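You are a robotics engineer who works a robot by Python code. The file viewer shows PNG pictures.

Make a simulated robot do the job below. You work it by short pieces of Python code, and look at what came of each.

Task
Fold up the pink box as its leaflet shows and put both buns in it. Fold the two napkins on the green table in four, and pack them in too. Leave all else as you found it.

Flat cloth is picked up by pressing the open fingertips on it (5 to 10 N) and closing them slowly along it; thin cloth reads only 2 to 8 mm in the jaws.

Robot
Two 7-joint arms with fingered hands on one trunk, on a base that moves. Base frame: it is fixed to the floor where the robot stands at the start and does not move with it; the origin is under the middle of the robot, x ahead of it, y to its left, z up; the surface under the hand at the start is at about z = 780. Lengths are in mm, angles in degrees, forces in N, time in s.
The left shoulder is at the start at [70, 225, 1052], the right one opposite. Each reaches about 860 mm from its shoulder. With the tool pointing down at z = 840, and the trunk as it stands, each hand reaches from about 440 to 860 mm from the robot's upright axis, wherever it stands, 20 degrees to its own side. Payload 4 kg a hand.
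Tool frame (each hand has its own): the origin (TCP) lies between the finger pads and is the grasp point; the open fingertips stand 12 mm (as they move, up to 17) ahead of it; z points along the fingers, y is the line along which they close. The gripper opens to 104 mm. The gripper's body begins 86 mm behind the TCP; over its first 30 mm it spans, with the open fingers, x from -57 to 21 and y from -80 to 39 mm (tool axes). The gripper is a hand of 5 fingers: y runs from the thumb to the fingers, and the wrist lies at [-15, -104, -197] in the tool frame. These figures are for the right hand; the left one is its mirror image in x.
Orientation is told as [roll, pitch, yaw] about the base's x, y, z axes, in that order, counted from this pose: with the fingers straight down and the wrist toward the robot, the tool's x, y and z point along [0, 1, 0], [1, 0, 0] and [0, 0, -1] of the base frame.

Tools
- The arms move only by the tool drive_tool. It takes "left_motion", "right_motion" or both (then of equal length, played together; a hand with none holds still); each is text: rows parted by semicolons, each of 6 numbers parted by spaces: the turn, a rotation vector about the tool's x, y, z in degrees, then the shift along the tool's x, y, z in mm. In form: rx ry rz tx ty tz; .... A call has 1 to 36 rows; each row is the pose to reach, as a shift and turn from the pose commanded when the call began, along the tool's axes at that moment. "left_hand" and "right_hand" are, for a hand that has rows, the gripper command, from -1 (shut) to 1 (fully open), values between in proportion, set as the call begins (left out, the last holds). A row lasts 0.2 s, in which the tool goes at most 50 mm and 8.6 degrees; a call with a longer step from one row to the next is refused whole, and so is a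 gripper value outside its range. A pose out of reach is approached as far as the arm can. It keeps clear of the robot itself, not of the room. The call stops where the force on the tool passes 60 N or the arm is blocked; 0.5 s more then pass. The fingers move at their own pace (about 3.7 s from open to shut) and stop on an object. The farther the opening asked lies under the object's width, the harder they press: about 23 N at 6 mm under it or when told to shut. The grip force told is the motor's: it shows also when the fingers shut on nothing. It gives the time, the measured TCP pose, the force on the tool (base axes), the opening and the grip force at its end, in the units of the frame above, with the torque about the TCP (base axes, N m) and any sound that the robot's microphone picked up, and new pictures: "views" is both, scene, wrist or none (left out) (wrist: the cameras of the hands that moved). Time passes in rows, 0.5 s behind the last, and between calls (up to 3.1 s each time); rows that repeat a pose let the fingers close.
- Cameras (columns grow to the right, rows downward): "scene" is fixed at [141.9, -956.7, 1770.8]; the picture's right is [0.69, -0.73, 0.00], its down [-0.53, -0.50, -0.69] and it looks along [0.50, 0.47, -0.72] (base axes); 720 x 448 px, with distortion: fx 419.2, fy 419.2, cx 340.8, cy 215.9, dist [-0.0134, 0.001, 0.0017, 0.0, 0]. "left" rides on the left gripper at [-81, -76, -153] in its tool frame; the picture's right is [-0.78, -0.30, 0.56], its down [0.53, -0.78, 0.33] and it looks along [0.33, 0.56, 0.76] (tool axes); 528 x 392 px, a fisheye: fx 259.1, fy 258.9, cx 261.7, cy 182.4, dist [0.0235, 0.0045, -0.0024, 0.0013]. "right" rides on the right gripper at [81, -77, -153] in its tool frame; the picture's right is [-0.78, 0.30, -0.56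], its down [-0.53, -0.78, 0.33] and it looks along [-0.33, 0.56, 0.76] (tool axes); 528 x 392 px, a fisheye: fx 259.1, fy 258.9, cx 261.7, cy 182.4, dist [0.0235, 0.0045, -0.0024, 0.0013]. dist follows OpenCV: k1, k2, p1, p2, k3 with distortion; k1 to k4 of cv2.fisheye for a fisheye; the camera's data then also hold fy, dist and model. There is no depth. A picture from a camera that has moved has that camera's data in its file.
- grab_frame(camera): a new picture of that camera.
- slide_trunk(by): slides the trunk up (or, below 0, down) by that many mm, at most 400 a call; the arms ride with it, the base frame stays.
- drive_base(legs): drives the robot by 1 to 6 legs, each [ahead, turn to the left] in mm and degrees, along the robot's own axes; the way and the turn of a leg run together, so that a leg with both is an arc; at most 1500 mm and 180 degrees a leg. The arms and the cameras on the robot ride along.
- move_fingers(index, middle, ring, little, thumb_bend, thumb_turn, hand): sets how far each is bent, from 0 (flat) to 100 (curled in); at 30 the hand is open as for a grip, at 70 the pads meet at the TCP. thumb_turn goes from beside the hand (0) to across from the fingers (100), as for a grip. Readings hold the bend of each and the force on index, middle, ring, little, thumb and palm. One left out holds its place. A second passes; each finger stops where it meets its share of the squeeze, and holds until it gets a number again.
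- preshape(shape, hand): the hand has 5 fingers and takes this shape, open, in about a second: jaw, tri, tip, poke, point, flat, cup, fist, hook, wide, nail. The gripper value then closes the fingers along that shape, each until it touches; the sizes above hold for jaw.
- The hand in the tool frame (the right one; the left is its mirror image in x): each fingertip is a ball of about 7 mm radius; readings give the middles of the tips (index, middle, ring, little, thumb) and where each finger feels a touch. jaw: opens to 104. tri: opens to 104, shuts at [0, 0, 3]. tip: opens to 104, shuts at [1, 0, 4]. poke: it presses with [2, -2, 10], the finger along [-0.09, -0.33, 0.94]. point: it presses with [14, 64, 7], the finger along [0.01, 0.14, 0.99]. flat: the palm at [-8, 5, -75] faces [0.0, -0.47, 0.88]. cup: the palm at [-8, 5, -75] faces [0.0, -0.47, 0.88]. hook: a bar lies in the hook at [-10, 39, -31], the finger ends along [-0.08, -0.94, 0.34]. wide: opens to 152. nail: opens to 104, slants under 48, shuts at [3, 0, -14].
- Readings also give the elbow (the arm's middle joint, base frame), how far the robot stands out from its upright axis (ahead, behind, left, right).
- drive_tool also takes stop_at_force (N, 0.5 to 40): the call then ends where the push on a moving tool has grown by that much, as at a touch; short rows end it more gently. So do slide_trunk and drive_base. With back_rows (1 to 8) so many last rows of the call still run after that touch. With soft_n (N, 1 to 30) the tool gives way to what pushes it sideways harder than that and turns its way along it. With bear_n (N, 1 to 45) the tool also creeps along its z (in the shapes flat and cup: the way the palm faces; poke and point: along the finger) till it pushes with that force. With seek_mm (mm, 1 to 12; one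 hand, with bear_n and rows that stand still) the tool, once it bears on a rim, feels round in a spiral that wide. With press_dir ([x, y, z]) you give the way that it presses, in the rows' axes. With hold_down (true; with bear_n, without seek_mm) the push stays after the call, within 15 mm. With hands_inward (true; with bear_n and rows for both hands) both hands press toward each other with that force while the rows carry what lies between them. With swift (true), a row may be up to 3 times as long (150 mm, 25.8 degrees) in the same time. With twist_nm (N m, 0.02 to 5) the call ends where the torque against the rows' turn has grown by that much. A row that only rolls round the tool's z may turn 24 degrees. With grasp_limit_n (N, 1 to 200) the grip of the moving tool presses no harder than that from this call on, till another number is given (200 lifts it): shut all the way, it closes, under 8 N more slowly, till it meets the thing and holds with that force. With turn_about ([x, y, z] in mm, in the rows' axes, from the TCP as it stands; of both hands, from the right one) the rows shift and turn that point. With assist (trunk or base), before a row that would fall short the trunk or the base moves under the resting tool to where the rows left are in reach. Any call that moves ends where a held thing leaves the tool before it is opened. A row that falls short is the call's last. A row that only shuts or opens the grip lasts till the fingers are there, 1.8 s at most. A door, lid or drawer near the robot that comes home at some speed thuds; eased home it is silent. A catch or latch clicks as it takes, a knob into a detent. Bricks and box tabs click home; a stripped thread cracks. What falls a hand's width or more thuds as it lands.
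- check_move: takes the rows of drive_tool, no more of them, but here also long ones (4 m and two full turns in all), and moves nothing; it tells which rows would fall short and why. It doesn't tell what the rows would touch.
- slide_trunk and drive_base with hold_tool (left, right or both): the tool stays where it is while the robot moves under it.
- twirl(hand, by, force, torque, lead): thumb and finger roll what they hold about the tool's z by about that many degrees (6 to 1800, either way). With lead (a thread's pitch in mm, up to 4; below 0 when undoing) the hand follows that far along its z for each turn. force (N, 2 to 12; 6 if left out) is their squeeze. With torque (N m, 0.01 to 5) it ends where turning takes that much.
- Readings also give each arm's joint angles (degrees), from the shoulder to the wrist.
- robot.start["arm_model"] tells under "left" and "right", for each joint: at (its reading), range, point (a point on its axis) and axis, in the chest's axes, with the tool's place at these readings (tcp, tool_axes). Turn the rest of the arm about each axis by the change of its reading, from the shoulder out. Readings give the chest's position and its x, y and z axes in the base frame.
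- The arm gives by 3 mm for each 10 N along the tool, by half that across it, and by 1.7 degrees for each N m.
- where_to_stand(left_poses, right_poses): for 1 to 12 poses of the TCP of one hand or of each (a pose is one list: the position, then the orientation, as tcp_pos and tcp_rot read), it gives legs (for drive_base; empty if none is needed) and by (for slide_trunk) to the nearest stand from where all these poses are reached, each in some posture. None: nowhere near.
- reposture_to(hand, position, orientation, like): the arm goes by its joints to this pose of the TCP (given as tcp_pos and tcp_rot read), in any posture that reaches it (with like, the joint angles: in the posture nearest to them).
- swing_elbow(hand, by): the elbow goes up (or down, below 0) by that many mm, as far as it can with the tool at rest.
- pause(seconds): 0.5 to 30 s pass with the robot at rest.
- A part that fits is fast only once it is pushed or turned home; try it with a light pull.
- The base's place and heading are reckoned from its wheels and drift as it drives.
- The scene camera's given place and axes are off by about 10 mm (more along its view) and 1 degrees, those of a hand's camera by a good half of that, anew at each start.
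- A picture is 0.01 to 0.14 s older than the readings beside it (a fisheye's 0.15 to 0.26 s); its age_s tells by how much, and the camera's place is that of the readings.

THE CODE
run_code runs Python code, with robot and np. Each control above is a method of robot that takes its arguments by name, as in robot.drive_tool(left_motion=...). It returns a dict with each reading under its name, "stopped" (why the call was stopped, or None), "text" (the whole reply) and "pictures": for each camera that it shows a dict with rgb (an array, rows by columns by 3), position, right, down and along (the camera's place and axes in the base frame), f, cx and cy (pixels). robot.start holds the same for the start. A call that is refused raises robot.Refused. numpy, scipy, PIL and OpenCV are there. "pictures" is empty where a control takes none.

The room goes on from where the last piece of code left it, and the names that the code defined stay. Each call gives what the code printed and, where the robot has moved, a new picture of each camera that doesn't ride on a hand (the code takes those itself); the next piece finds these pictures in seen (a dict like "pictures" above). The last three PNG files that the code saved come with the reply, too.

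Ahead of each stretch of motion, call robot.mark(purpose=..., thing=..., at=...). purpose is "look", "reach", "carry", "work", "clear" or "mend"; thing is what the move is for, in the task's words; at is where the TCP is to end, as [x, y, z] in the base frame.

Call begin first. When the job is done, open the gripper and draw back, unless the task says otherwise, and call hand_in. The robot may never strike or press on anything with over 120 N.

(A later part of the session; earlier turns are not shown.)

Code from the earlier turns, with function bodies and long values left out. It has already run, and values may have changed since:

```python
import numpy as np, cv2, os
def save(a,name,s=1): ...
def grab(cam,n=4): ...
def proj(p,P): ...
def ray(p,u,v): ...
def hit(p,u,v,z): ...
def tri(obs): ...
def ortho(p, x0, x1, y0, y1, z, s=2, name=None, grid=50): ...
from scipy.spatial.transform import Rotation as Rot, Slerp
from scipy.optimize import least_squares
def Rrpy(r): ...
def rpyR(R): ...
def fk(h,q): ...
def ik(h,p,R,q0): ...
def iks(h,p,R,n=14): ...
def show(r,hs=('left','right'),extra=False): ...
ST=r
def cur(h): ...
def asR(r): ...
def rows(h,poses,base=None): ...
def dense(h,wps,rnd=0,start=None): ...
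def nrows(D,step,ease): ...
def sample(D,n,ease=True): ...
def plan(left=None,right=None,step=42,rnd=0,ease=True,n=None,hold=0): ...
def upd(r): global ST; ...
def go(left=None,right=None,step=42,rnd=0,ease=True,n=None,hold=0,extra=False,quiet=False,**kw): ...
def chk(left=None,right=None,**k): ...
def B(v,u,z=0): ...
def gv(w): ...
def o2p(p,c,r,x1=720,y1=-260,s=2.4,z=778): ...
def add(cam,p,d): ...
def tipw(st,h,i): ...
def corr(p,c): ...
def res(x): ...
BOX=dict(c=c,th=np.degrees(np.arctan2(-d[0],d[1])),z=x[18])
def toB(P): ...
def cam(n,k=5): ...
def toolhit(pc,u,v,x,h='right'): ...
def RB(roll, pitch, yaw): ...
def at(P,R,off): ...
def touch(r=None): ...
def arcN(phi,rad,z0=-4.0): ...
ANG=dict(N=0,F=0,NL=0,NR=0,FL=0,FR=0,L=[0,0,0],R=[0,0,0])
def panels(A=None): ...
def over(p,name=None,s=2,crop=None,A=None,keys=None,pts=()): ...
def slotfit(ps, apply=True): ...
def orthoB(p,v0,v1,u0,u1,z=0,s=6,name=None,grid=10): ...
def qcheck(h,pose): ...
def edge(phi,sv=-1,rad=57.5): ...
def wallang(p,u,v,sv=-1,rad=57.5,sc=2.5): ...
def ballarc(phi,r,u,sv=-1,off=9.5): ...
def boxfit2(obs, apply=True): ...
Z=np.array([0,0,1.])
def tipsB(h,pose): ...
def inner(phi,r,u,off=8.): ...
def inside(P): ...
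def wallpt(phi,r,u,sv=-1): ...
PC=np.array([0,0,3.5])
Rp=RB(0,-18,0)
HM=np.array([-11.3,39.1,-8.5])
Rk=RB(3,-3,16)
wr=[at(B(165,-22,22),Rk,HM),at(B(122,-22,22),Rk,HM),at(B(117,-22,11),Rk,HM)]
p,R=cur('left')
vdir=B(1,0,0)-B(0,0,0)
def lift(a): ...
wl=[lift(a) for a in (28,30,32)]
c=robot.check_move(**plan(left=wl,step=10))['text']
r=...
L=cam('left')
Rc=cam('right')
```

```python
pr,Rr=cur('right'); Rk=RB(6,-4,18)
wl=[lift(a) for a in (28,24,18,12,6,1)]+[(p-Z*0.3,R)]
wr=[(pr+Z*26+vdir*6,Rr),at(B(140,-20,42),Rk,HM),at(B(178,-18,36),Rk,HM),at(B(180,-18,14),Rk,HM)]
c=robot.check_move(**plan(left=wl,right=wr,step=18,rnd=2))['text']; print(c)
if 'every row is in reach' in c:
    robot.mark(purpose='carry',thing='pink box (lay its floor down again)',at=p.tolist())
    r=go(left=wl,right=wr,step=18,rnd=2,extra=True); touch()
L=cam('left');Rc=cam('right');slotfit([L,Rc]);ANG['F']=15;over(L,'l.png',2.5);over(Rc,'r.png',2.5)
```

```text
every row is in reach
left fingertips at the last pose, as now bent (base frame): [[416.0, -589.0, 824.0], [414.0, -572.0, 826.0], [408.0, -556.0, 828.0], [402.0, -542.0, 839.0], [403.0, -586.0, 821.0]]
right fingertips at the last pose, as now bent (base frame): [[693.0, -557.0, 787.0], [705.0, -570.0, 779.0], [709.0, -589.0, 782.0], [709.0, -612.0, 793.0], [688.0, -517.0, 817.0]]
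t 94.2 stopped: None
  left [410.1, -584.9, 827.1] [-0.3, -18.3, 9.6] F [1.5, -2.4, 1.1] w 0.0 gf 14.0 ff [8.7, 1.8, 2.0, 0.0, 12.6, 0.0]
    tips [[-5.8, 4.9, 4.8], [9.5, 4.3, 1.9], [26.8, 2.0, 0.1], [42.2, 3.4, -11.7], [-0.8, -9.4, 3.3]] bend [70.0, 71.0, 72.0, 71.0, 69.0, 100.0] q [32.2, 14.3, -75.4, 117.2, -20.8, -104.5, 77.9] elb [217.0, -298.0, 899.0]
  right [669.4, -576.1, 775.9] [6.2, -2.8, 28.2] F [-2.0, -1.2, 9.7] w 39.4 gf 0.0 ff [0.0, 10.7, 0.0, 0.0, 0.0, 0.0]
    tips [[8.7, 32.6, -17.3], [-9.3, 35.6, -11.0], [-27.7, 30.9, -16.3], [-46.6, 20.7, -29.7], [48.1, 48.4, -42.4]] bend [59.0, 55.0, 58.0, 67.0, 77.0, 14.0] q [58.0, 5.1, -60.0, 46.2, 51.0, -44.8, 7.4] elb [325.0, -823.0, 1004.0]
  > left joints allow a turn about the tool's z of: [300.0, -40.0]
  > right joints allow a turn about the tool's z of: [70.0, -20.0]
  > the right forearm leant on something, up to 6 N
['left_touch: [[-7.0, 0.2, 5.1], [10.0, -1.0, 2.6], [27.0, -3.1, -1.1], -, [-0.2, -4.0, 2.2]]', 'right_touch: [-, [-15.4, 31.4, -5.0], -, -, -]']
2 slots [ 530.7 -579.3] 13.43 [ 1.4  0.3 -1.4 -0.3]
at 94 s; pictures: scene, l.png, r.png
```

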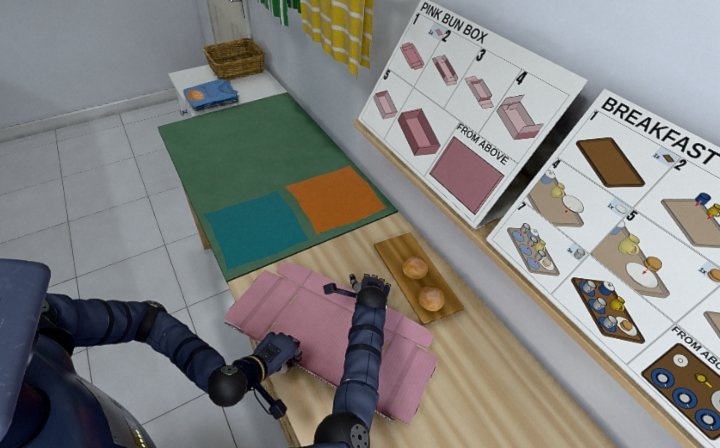

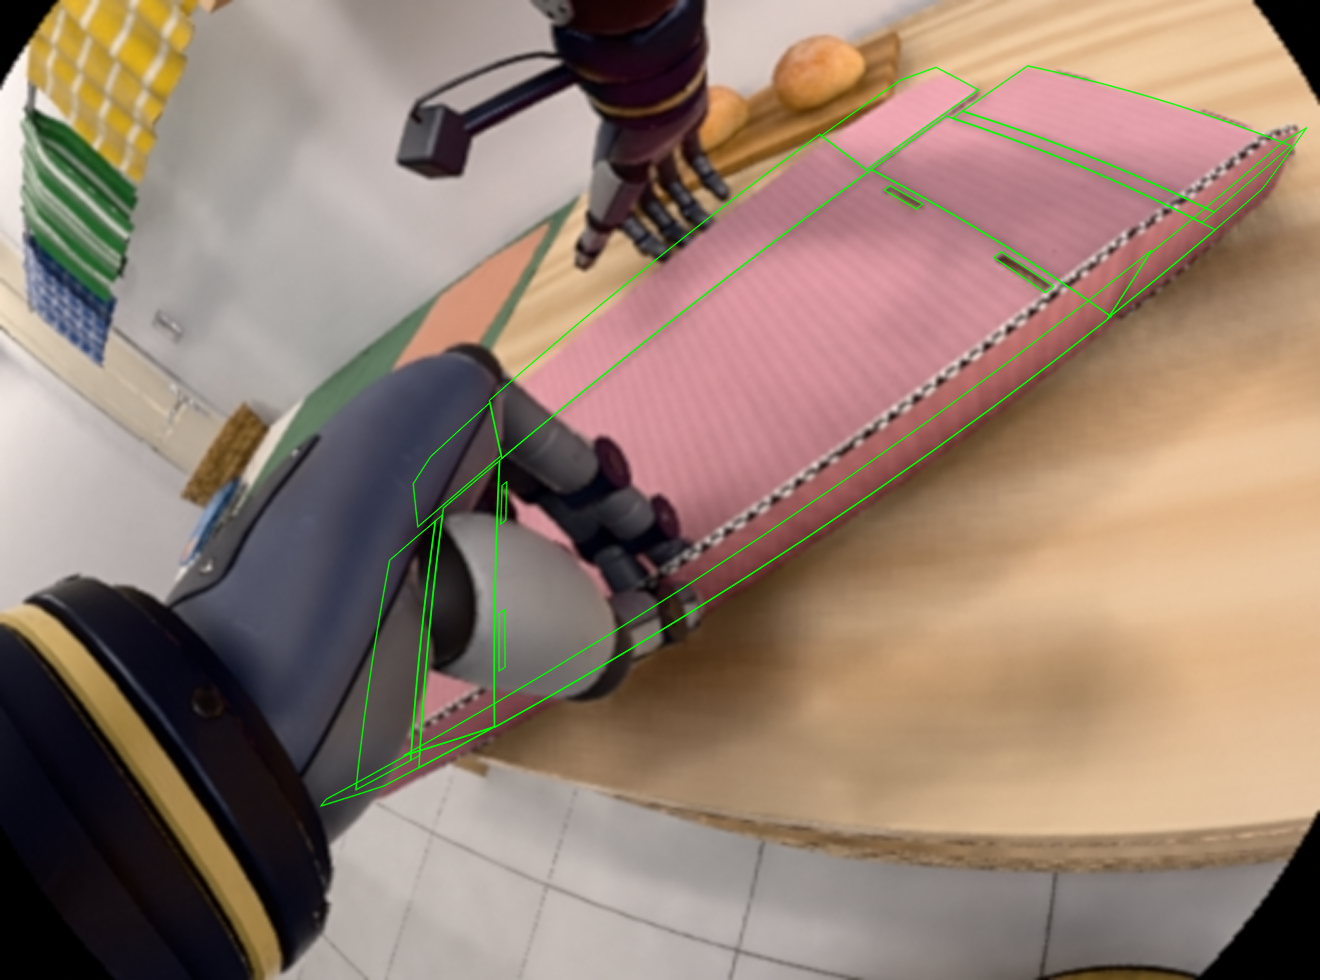

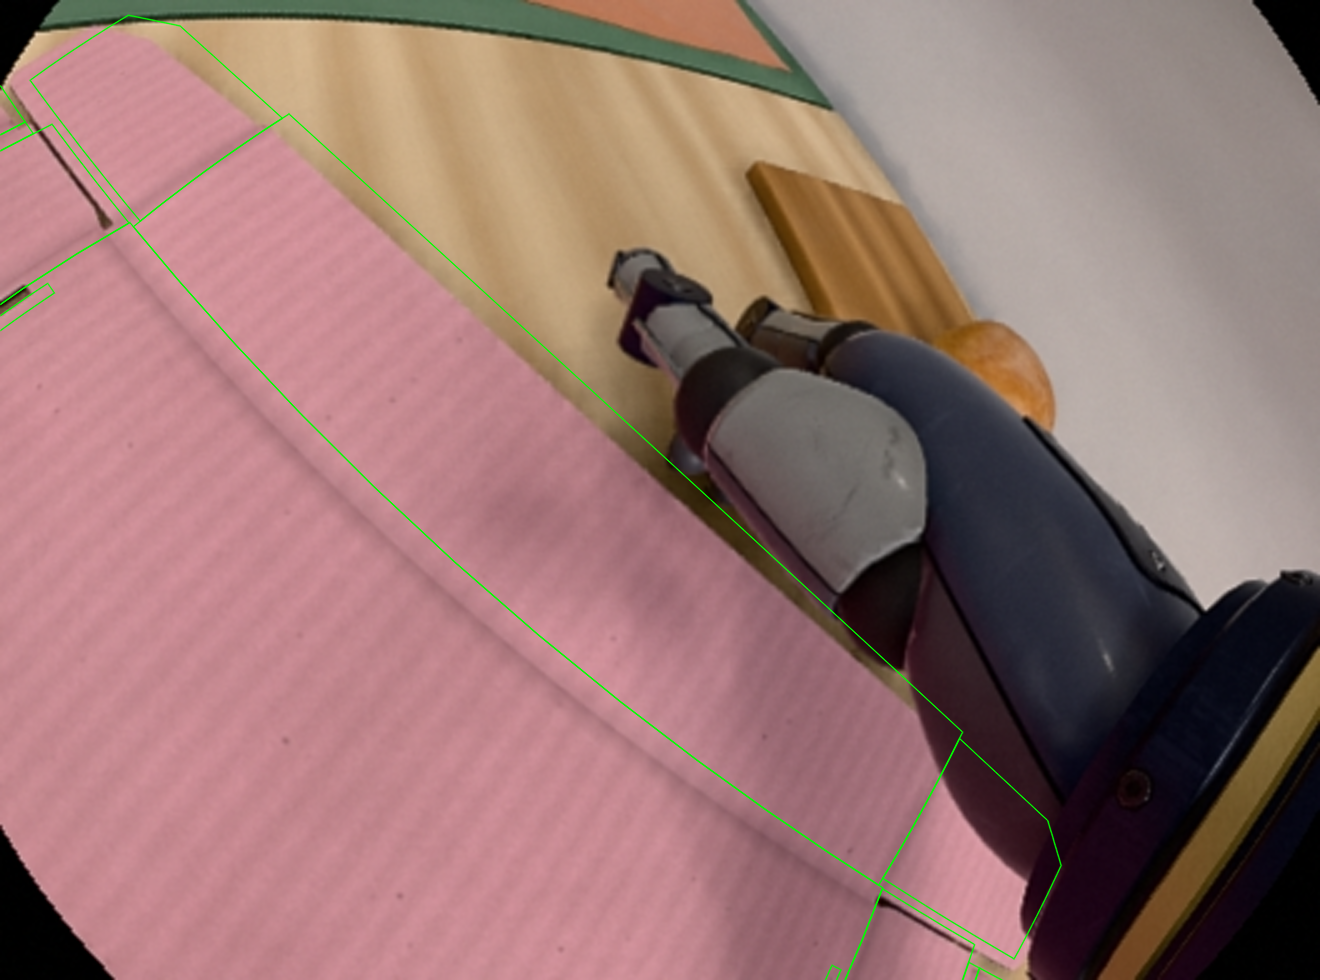

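```python
import ast
def cmdpose(h):
    t=robot.check_move(**{h+'_motion':'0 0 0 0 0 0'})['text']
    l=[x for x in t.split('\n') if x.startswith(h+' fingertips')][0]; W=np.array(ast.literal_eval(l.split('frame): ')[1]))
    T=np.array(ST[h+'_fingertips']); p,R=np.array(ST[h+'_tcp_pos'],float),Rrpy(ST[h+'_tcp_rot'])
    def f(x): return np.r_[(T@(Rot.from_rotvec(x[3:]).as_matrix()@R).T+p+x[:3]-W).ravel()/.3,np.degrees(x[3:])/1.0]
    x=least_squares(f,np.zeros(6)).x
    return p+x[:3],Rot.from_rotvec(x[3:]).as_matrix()@R,x
def meas(h): return np.array(ST[h+'_tcp_pos'],float),Rrpy(ST[h+'_tcp_rot'])
_cc={}
def cur(h):
    k=(h,ST['time_s'])
    if k not in _cc:
        p,R,x=cmdpose(h)
        _cc[k]=(p,R if np.degrees(np.linalg.norm(x[3:]))>.8 else meas(h)[1]) if np.linalg.norm(x[:3])>1.6 else meas(h)
    return _cc[k]
for h in ('left','right'): x=cmdpose(h)[2]; print(h,x[:3].round(1),np.degrees(x[3:]).round(1))
def fitstate(obs,keys,tilt=False,apply=True):
    # obs: (picture,u,v at 2.5x, panel, vertex index or (i,j) edge, or a box point)
    def setv(x):
        A={k:(list(v) if isinstance(v,list) else v) for k,v in ANG.items()}
        for k,val in zip(keys,x[3:]):
            if k[-1].isdigit(): A[k[0]][int(k[1])]=val
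            else: A[k]=val
        return A
    def f(x):
        P=panels(setv(x)); t=np.radians(x[2]); M=np.array([[np.cos(t),-np.sin(t),0],[np.sin(t),np.cos(t),0],[0,0,1]]); o=np.r_[x[:2],BOX['z']]; out=[]
        for p,u,v,k,i in obs:
            uv=np.array([(u+.5)/2.5-.5,(v+.5)/2.5-.5])
            if k is None: out+=list(proj(p,M@np.array(i,float)+o)-uv)
            elif isinstance(i,tuple):
                a,b=M@P[k][i[0]]+o-p['position'],M@P[k][i[1]]+o-p['position']; n=np.cross(a,b); out.append(p['f']*ray(p,*uv)@n/np.linalg.norm(n))
            else: out+=list(proj(p,M@P[k][i]+o)-uv)
        return np.r_[out,(x-x0)*.01]
    x0=np.r_[BOX['c'],BOX['th'],[ANG[k[0]][int(k[1])] if k[-1].isdigit() else ANG[k] for k in keys]]
    s=least_squares(f,x0,loss='soft_l1'); print(s.x[:3].round(1),dict(zip(keys,s.x[3:].round(1).tolist())),s.fun[:-len(x0)].round(1))
    if apply: BOX['c']=s.x[:2];BOX['th']=s.x[2];ANG.update(setv(s.x))
fitstate([(L,1024,272,None,(-51.3,-141.85,0)),(L,903,197,None,(51.3,-141.85,0)),(Rc,107,224,None,(98.5,146.5,0)),(Rc,882,902,None,(98.5,-146.5,0)),(Rc,27,291,None,(69,141.85,0)),
  (Rc,268,124,'F',1),(Rc,600,430,'F',(1,2)),(Rc,800,612,'F',(1,2)),(L,560,358,'F',(1,2)),(L,750,196,'F',(1,2)),(L,800,478,'N',(1,2)),(L,1000,335,'N',(1,2))],['F','N'])
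over(L,'l.png',2.5);over(Rc,'r.png',2.5); print(tipsB('right',meas('right')),toB(meas('left')[0]))
```

```text
left [-0.4  1.  -0.1] [ 0.2 -0.3  0.1]
right [-1.6 -2.  -8. ] [-0.5  0.9  0.5]
[ 524.8 -577.9   13.7] {'F': 10.2, 'N': 66.9} [ 0.2  2.8 -0.3  2.   0.8  1.5 -5.1 -2.5  0.2  0.9  0.   0.5 -0.2  0.3
  2.5 -0.2 -0.4  0.4]
[[169.9 -17.8  12.9]
 [177.5 -33.7   4.8]
 [177.6 -53.1   7.9]
 [172.3 -75.4  18.7]
 [174.7  21.1  42.8]] [-113.08011794   20.31658493   44.38695685]
at 94 s; pictures: scene, l.png, r.png
```

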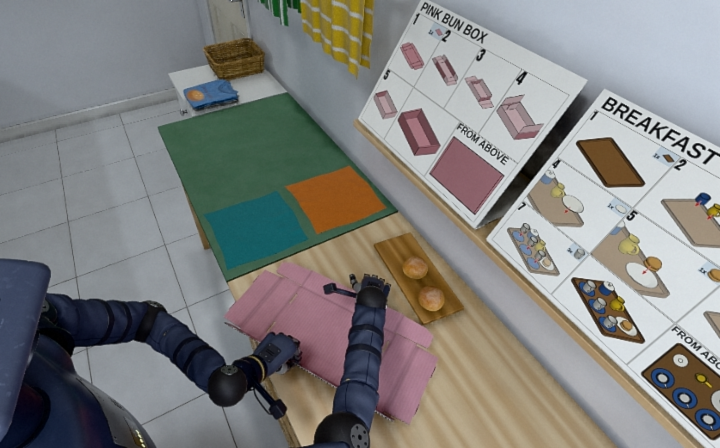

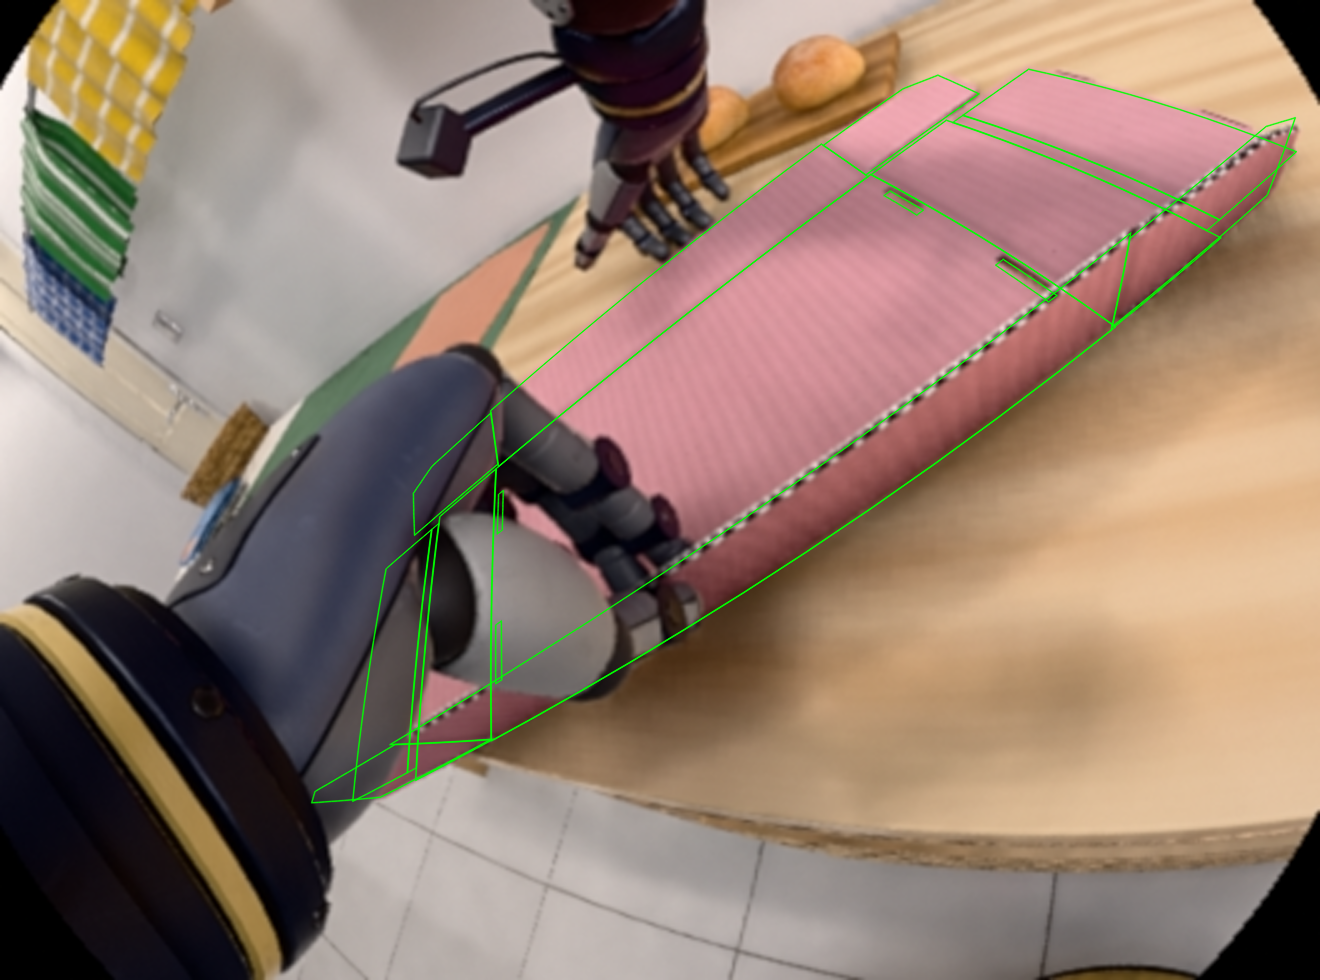

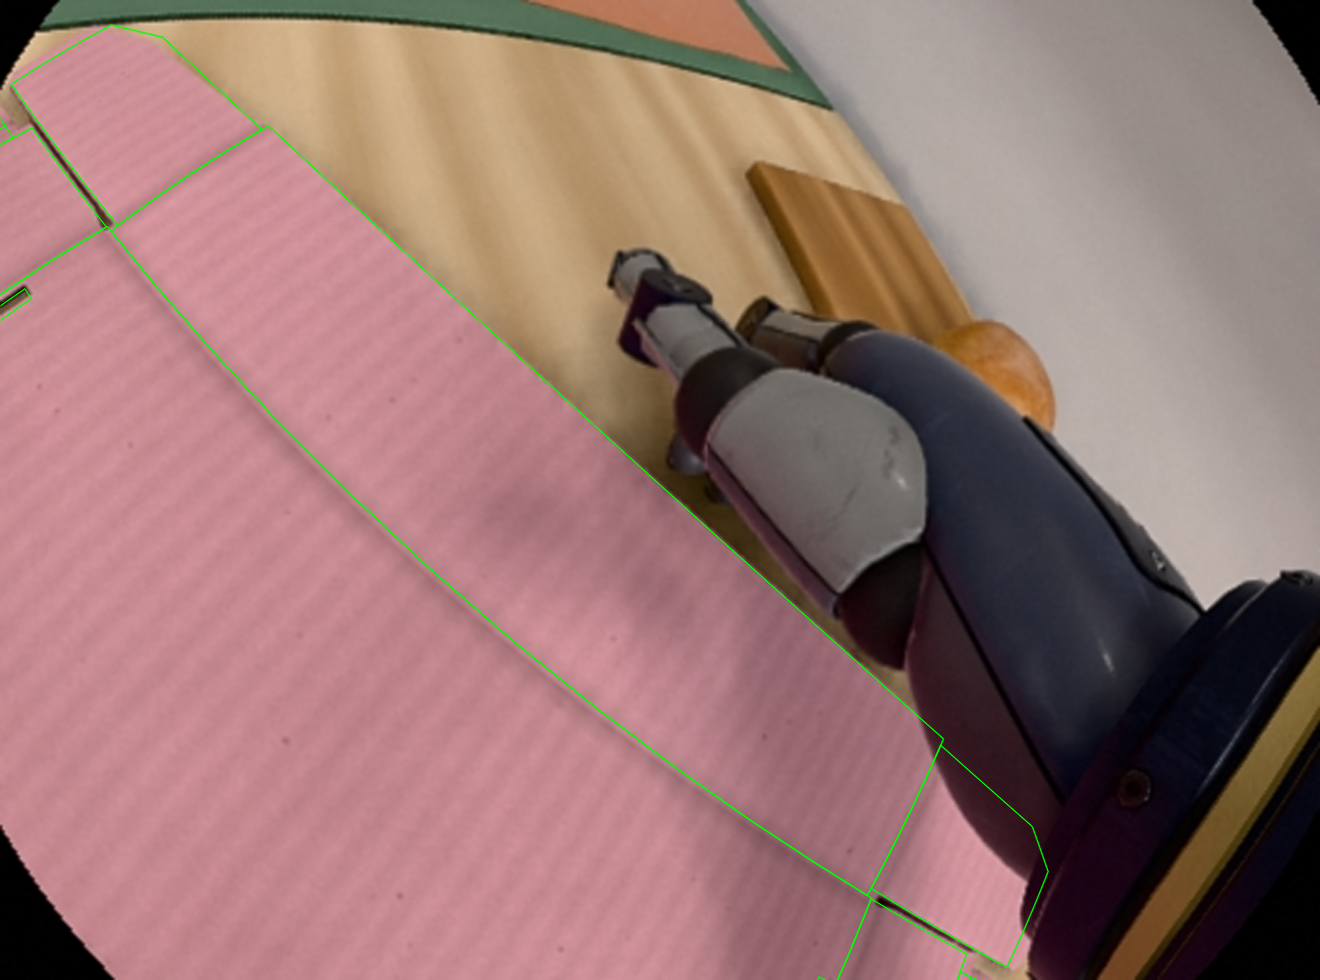

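```python
print([inside(B(*q)) for q in [(-98,147),(-92,270),(-98,-147)]])
pm,Rm=meas('left'); old=dict(BOX)
def moved(dth,dv):
    M=Rot.from_euler('z',dth,degrees=True).as_matrix(); sh=(B(dv,0,0)-B(0,0,0))
    c=M[:2,:2]@(old['c']-pm[:2])+pm[:2]+sh[:2]; return dict(c=c,th=old['th']+dth,z=old['z']),(pm+sh-Z*1.0,M@Rm)
nb,pl=moved(-6.5,6); BOX.update(nb); print(BOX,[inside(B(*q)) for q in [(-98,147),(-92,270),(-98,-147)]])
print('board corner',toB(hit(Rc,760/2.5,165/2.5,792)), 'index now',toB(tipw(ST,'right',0)))
HI=np.array([8.7,32.6,-17.3]); Rk=RB(-9,-5,18)
wr=[at(B(178,-20,19),meas('right')[1],HI),at(B(172,-20,15),Rk,HI)]
print(tipsB('right',wr[-1]))
c=robot.check_move(**plan(left=[pl],right=wr,step=15))['text']; print(c)
```

```text
[8.4, -49.1, 158.3]
{'c': array([ 530.66069664, -589.55133968]), 'th': np.float64(7.157854603410021), 'z': np.float64(782.7130431451862)} [27.1, -17.7, 147.4]
board corner [329.86002475  84.17893914   9.28695685] index now [166.46231262  13.76074051  12.89621066]
[[172.  -20.   15. ]
 [180.9 -36.8  11.9]
 [181.2 -55.   19.5]
 [175.3 -74.3  34.8]
 [172.2  25.1  34.9]]
every row is in reach
left fingertips at the last pose, as now bent (base frame): [[421.0, -588.0, 823.0], [420.0, -572.0, 825.0], [416.0, -556.0, 827.0], [413.0, -540.0, 838.0], [409.0, -584.0, 820.0]]
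right fingertips at the last pose, as now bent (base frame): [[704.0, -588.0, 797.0], [714.0, -604.0, 794.0], [717.0, -622.0, 802.0], [714.0, -642.0, 817.0], [698.0, -543.0, 817.0]]
at 94 s; pictures: scene
```

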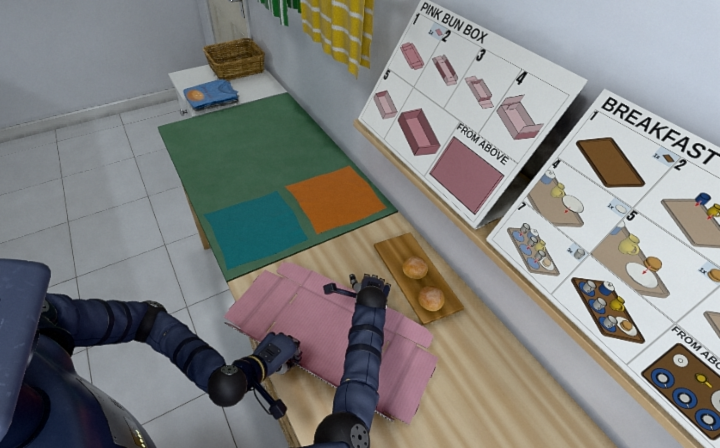

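```python
robot.mark(purpose='carry',thing='pink box (square it on the table)',at=pl[0].tolist())
r=go(left=[pl],right=wr,step=12)
robot.mark(purpose='reach',thing='floor of the pink box',at=B(-18,90,12).tolist())
r=upd(robot.drive_tool(left_motion='0 0 0 0 0 0',left_hand=gv(24),grasp_limit_n=200))
p,R=cur('left'); Rl=RB(0,0,-88)
wl=[(p-R[:,2]*32,R),(B(-95,45,90),RB(0,-8,-20)),(B(-25,88,80),RB(0,0,-80)),(B(-18,90,17),Rl)]
c=robot.check_move(**plan(left=wl,step=40,rnd=5))['text']; print(c)
if 'every row is in reach' in c:
    r=go(left=wl,step=40,rnd=5,left_hand=gv(50))
    robot.mark(purpose='work',thing='floor of the pink box (hold it down)',at=B(-18,90,12).tolist())
    r=upd(robot.drive_tool(left_motion='0 0 0 0 0 0;0.7 0 0 0 0 0;1.2 0 0 0 0 0;1.2 0 0 0 0 0;1.2 0 0 0 0 0',bear_n=26,hold_down=True)); show(r,extra=True)
L=cam('left');Rc=cam('right');slotfit([L,Rc]);over(L,'l.png',2.5);over(Rc,'r.png',2.5)
```

```text
t 97.3 stopped: None
  left [416.6, -582.8, 826.5] [-0.1, -18.4, 3.3] F [-1.2, -2.1, 3.5] w 0.0 gf 13.6 ff [10.6, 2.0, 0.2, 0.0, 12.1, 0.0]
  right [680.6, -611.4, 779.3] [-8.5, -4.8, 24.8] F [1.1, 0.2, -0.1] w 40.1 gf 0.0 ff [0.0, 0.1, 0.0, 0.0, 0.0, 0.0]
  > left joints allow a turn about the tool's z of: [290.0, -50.0]
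  > right joints allow a turn about the tool's z of: [60.0, -50.0]
every row is in reach
left fingertips at the last pose, as now bent (base frame): [[498.0, -522.0, 796.0], [515.0, -520.0, 796.0], [532.0, -517.0, 800.0], [546.0, -518.0, 812.0], [498.0, -483.0, 797.0]]
t 103.0 stopped: None
  left [501.5, -502.7, 799.8] [0.0, -0.1, -80.8] F [2.2, -0.6, 2.3] w 49.6 gf 0.0 ff [0.1, 0.0, 0.1, 0.1, 0.0, 0.0]
  > left joints allow a turn about the tool's z of: [130.0, -130.0]
t 104.5 stopped: None
  left [501.9, -505.1, 794.6] [0.2, 0.2, -80.7] F [-1.7, 1.3, 27.2] w 51.0 gf 0.0 ff [13.9, 2.3, 0.0, 0.0, 8.5, 0.0]
    tips [[-5.0, 30.3, 4.3], [10.6, 30.5, 3.8], [28.2, 33.2, 0.1], [41.7, 33.7, -12.3], [-0.1, -35.0, 3.2]] bend [52.0, 52.0, 51.0, 51.0, 49.0, 100.0] q [52.4, 33.6, -64.9, 85.3, 83.1, -60.3, -42.2] elb [271.0, -193.0, 1004.0]
  right [678.5, -610.5, 780.6] [-8.5, -4.9, 24.9] F [-0.2, 0.5, -1.2] w 40.1 gf 0.0 ff [0.0, 0.0, 0.0, 0.1, 0.0, 0.1]
    tips [[8.7, 32.6, -17.3], [-11.0, 36.4, -9.6], [-27.7, 30.9, -16.3], [-46.6, 20.7, -29.7], [48.1, 48.4, -42.4]] bend [59.0, 52.0, 58.0, 67.0, 77.0, 14.0] q [58.2, 8.3, -66.8, 54.7, 30.6, -48.3, 24.2] elb [324.0, -840.0, 1005.0]
  > left joints allow a turn about the tool's z of: [120.0, -140.0]
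1 slots [ 526.9 -581.9] 9.27 [-0.  0.]
at 105 s; pictures: scene, l.png, r.png
```

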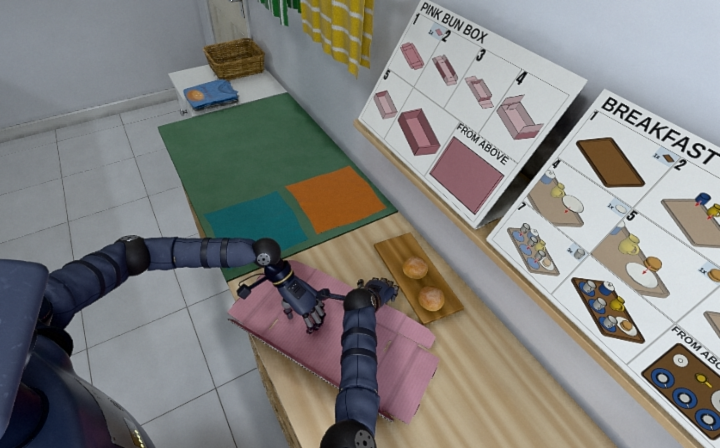

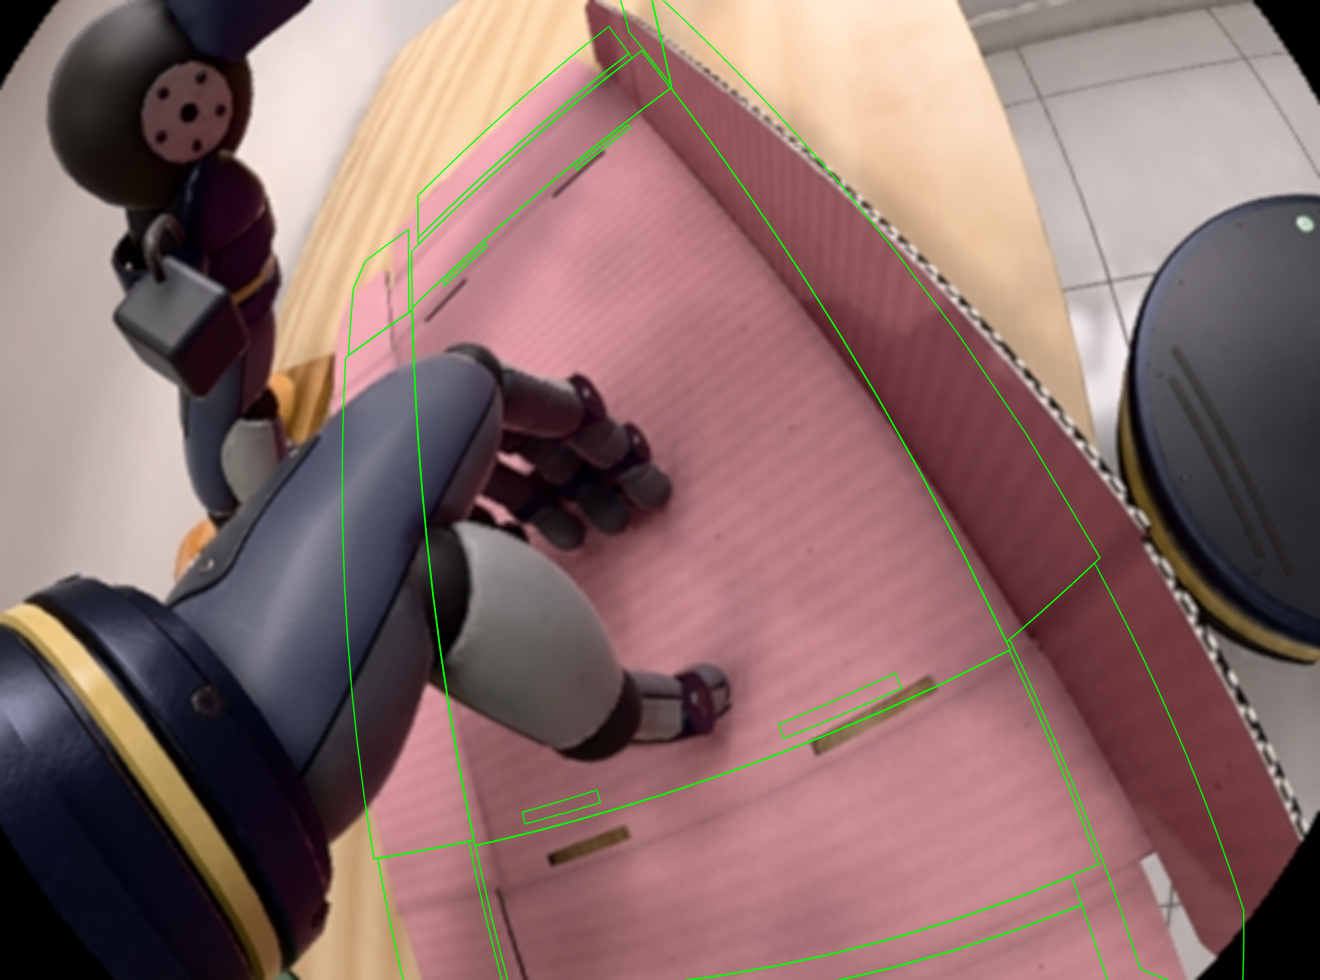

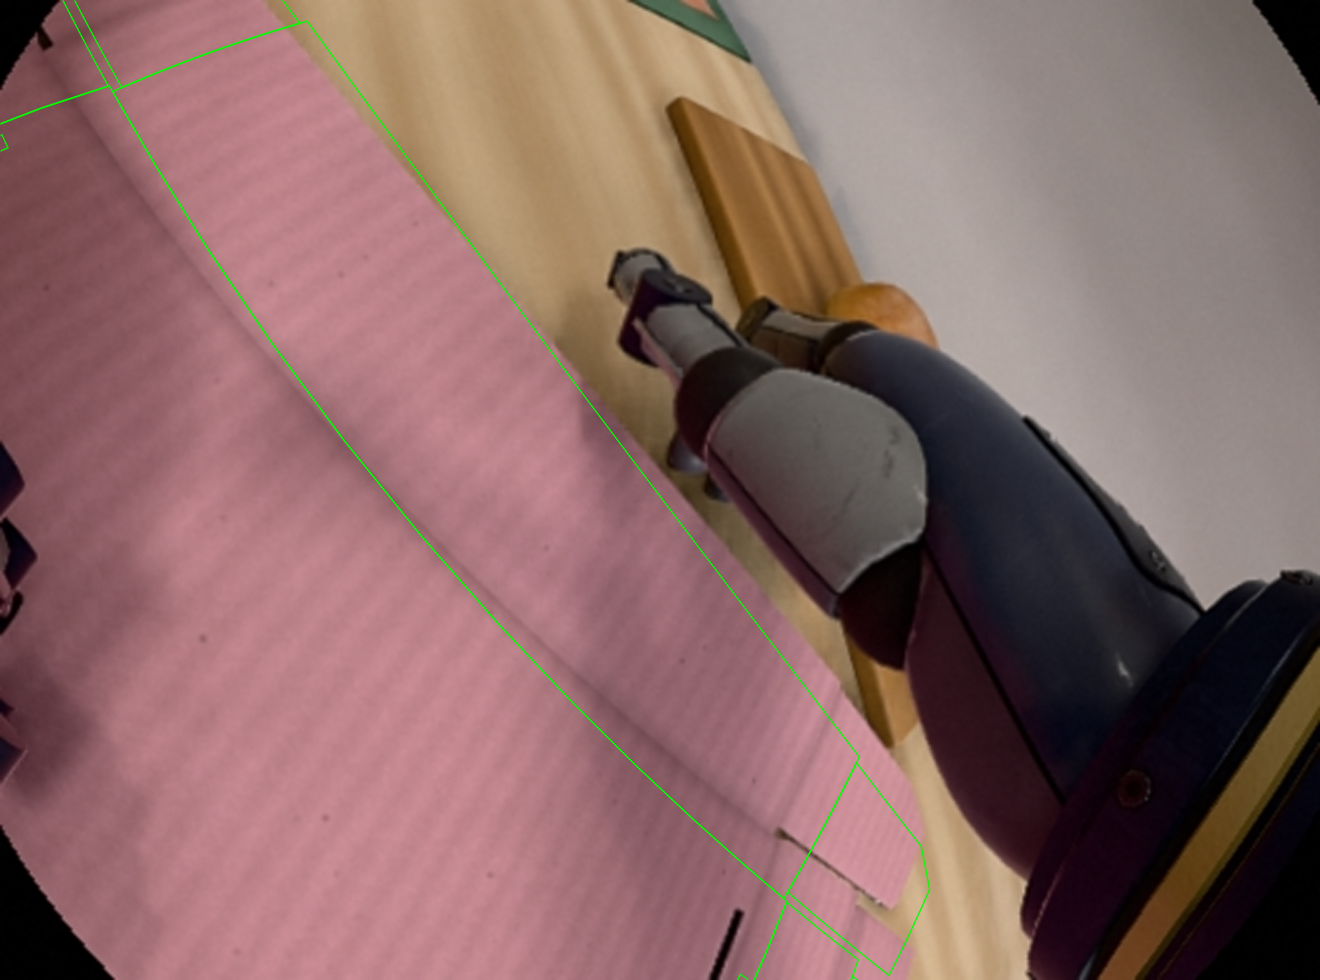

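```python
fitstate([(L,874,716,None,(-51.3,141.85,0)),(L,589,846,None,(51.3,141.85,0)),(L,578,174,None,(-51.3,-141.85,0)),(L,446,300,None,(51.3,-141.85,0)),(Rc,781,832,None,(98.5,-146.5,0)),(Rc,44,42,None,(98.5,146.5,0)),(Rc,739,912,None,(69,-141.85,0)),
  (Rc,400,155,'F',(1,2)),(Rc,600,405,'F',(1,2)),(Rc,780,615,'F',(1,2)),(L,900,240,'N',(1,2)),(L,1100,468,'N',(1,2))],['F','N'])
over(L,'l.png',2.5);over(Rc,'r.png',2.5); print(tipsB('right',meas('right')),toB(meas('left')[0]));print([inside(B(*q)) for q in [(-98,147),(-92,270),(-98,-147)]])
```

```text
[ 532.8 -578.1   12.1] {'F': 9.1, 'N': 65.7} [ 0.3 -0.1 -0.  -0.4  1.1 -0.7  0.5 -0.5 -3.5 -1.1  2.9  3.  -2.3 -0.9
 -2.3  0.9  0.3  0.  -0. ]
[[163.5 -44.4  16.4]
 [172.2 -63.6  12.1]
 [169.5 -80.1  20.7]
 [162.  -99.   35.8]
 [167.8   0.3  36.7]] [-14.95052208  77.86389826  11.88695685]
[18.3, -36.2, 161.3]
at 105 s; pictures: l.png, r.png
```

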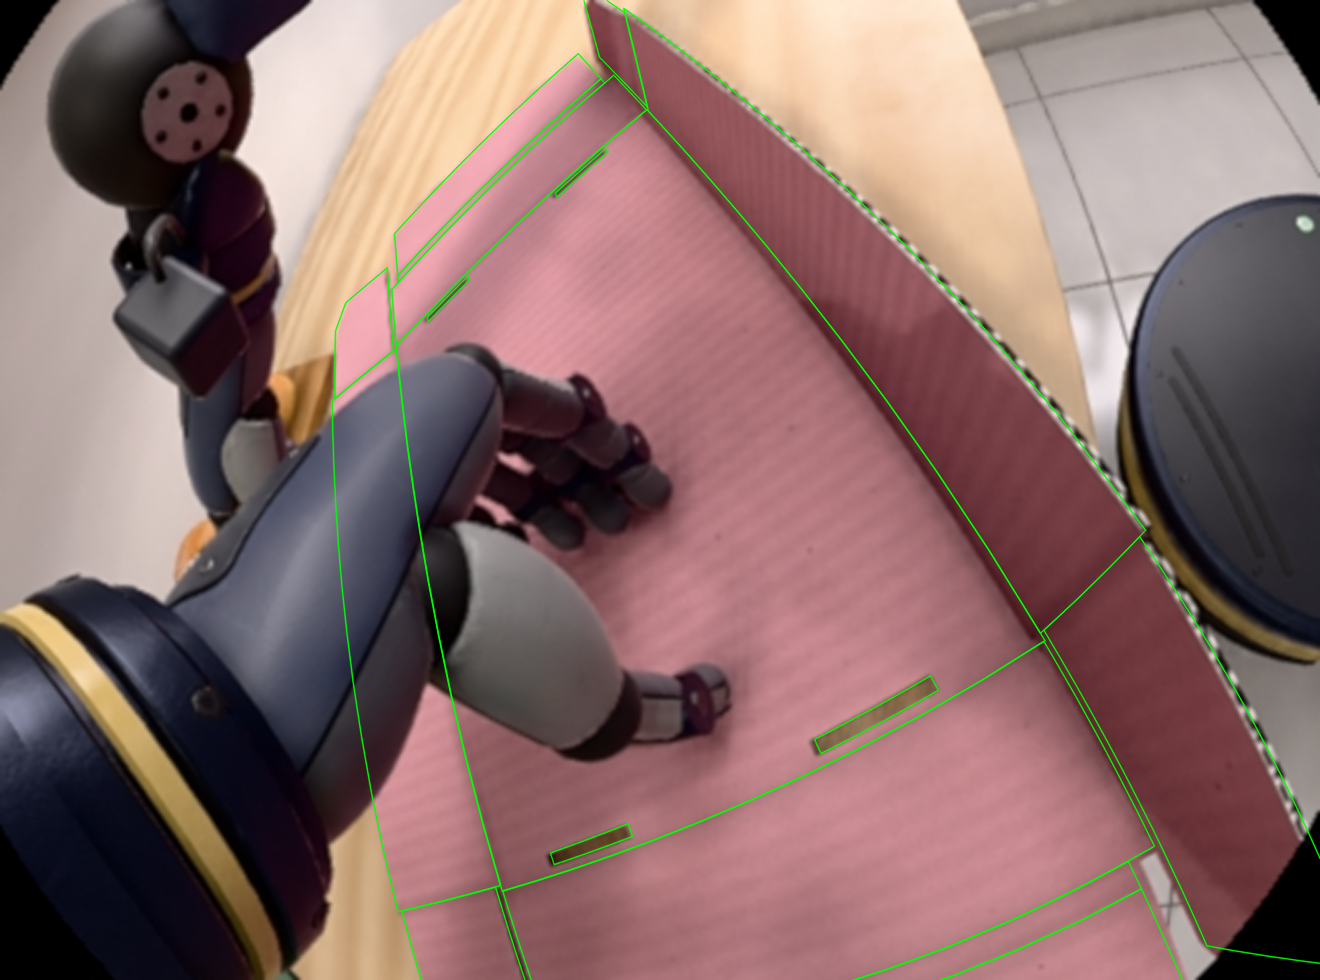

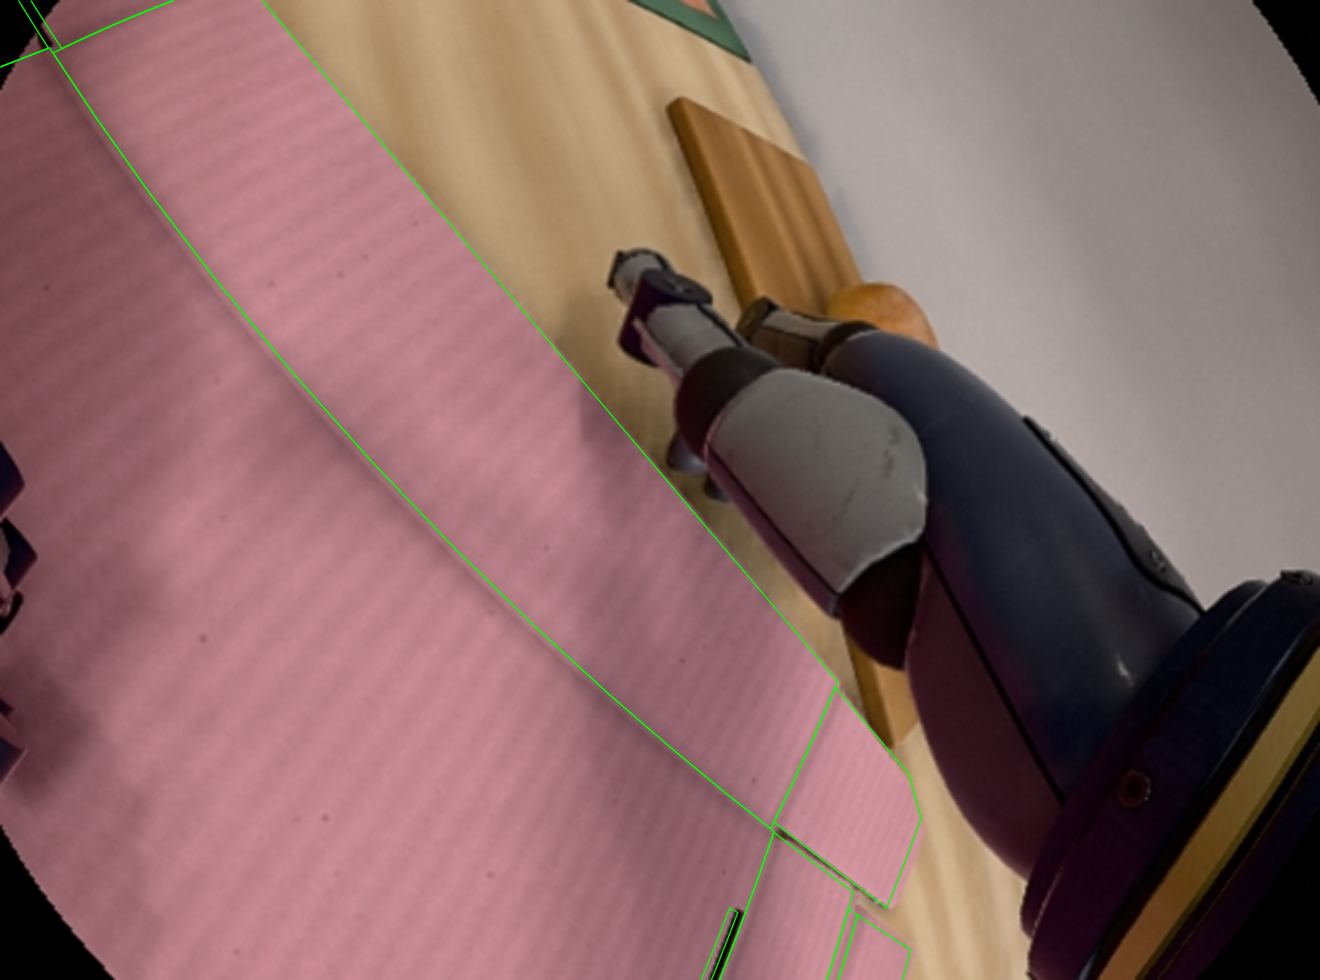

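```python
Rk=RB(-11,-5,14); UF=-36
def edgeF(phi,rad=57.5): return np.array([97.8+rad*np.cos(np.radians(phi)),0,-1+rad*np.sin(np.radians(phi))])
print(tipsB('right',at(B(162,UF,9.6),Rk,HI)))
w=[at(B(166,-42,13),Rk,HI),at(B(164,UF,9.6),Rk,HI)]
for a in range(10,51,4):
    e=edgeF(a,57.5-3.5)+[6.6,0,1.0]; w.append(at(B(e[0],UF,max(e[2],9.6)),Rk,HI))
robot.mark(purpose='work',thing='far long wall of the pink box',at=w[-1][0].tolist())
c=robot.check_move(**plan(right=w,step=7))['text']; print(c)
if 'every row is in reach' in c:
    r=go(right=w,step=7,extra=True); touch(); show(r,['left']); print(tipsB('right',meas('right')))
L=cam('left');Rc=cam('right');slotfit([L]);ANG['F']=48;over(L,'l.png',2.5);over(Rc,'r.png',2.5)
```

```text
[[162.  -36.    9.6]
 [171.  -55.2   6.1]
 [168.5 -71.4  15.4]
 [161.1 -89.7  31.2]
 [165.3   9.6  28. ]]
every row is in reach
right fingertips at the last pose, as now bent (base frame): [[678.0, -584.0, 825.0], [690.0, -600.0, 822.0], [691.0, -617.0, 830.0], [688.0, -637.0, 847.0], [671.0, -538.0, 843.0]]
t 107.4 stopped: None
  right [654.5, -609.3, 808.3] [-10.1, -3.8, 25.0] F [9.2, 1.2, -3.7] w 39.8 gf 0.0 ff [8.8, 0.0, 0.1, 0.0, 0.0, 0.1]
    tips [[7.9, 34.1, -17.2], [-11.0, 36.4, -9.6], [-27.7, 30.9, -16.3], [-46.6, 20.7, -29.7], [48.1, 48.4, -42.4]] bend [59.0, 52.0, 58.0, 67.0, 77.0, 14.0] q [58.0, 11.7, -66.6, 66.4, 28.3, -57.5, 27.7] elb [321.0, -860.0, 1005.0]
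  > right joints allow a turn about the tool's z of: [80.0, -70.0]
['left_touch: [[-9.8, 35.8, 11.6], [8.1, 30.9, 11.8], -, -, [-4.1, -36.2, 12.9]]', 'right_touch: [[10.1, 29.5, -10.8], -, -, -, -]']
t 107.4 stopped: None
  left [502.2, -507.6, 794.8] [0.4, 0.1, -81.1] F [-0.8, -3.4, 25.0] w 50.7 gf 0.1 ff [12.2, 4.1, 0.1, 0.0, 8.9, 0.1]
  > right joints allow a turn about the tool's z of: [80.0, -70.0]
[[142.2 -38.1  43.4]
 [149.1 -57.   39.4]
 [146.6 -73.2  48.5]
 [139.2 -91.6  64.3]
 [145.1   7.7  62. ]]
4 slots [ 532.9 -581.3] 11.49 [-0.7 -2.   1.4 -1.5  0.1  1.7 -0.8  1.8]
at 108 s; pictures: scene, l.png, r.png
```

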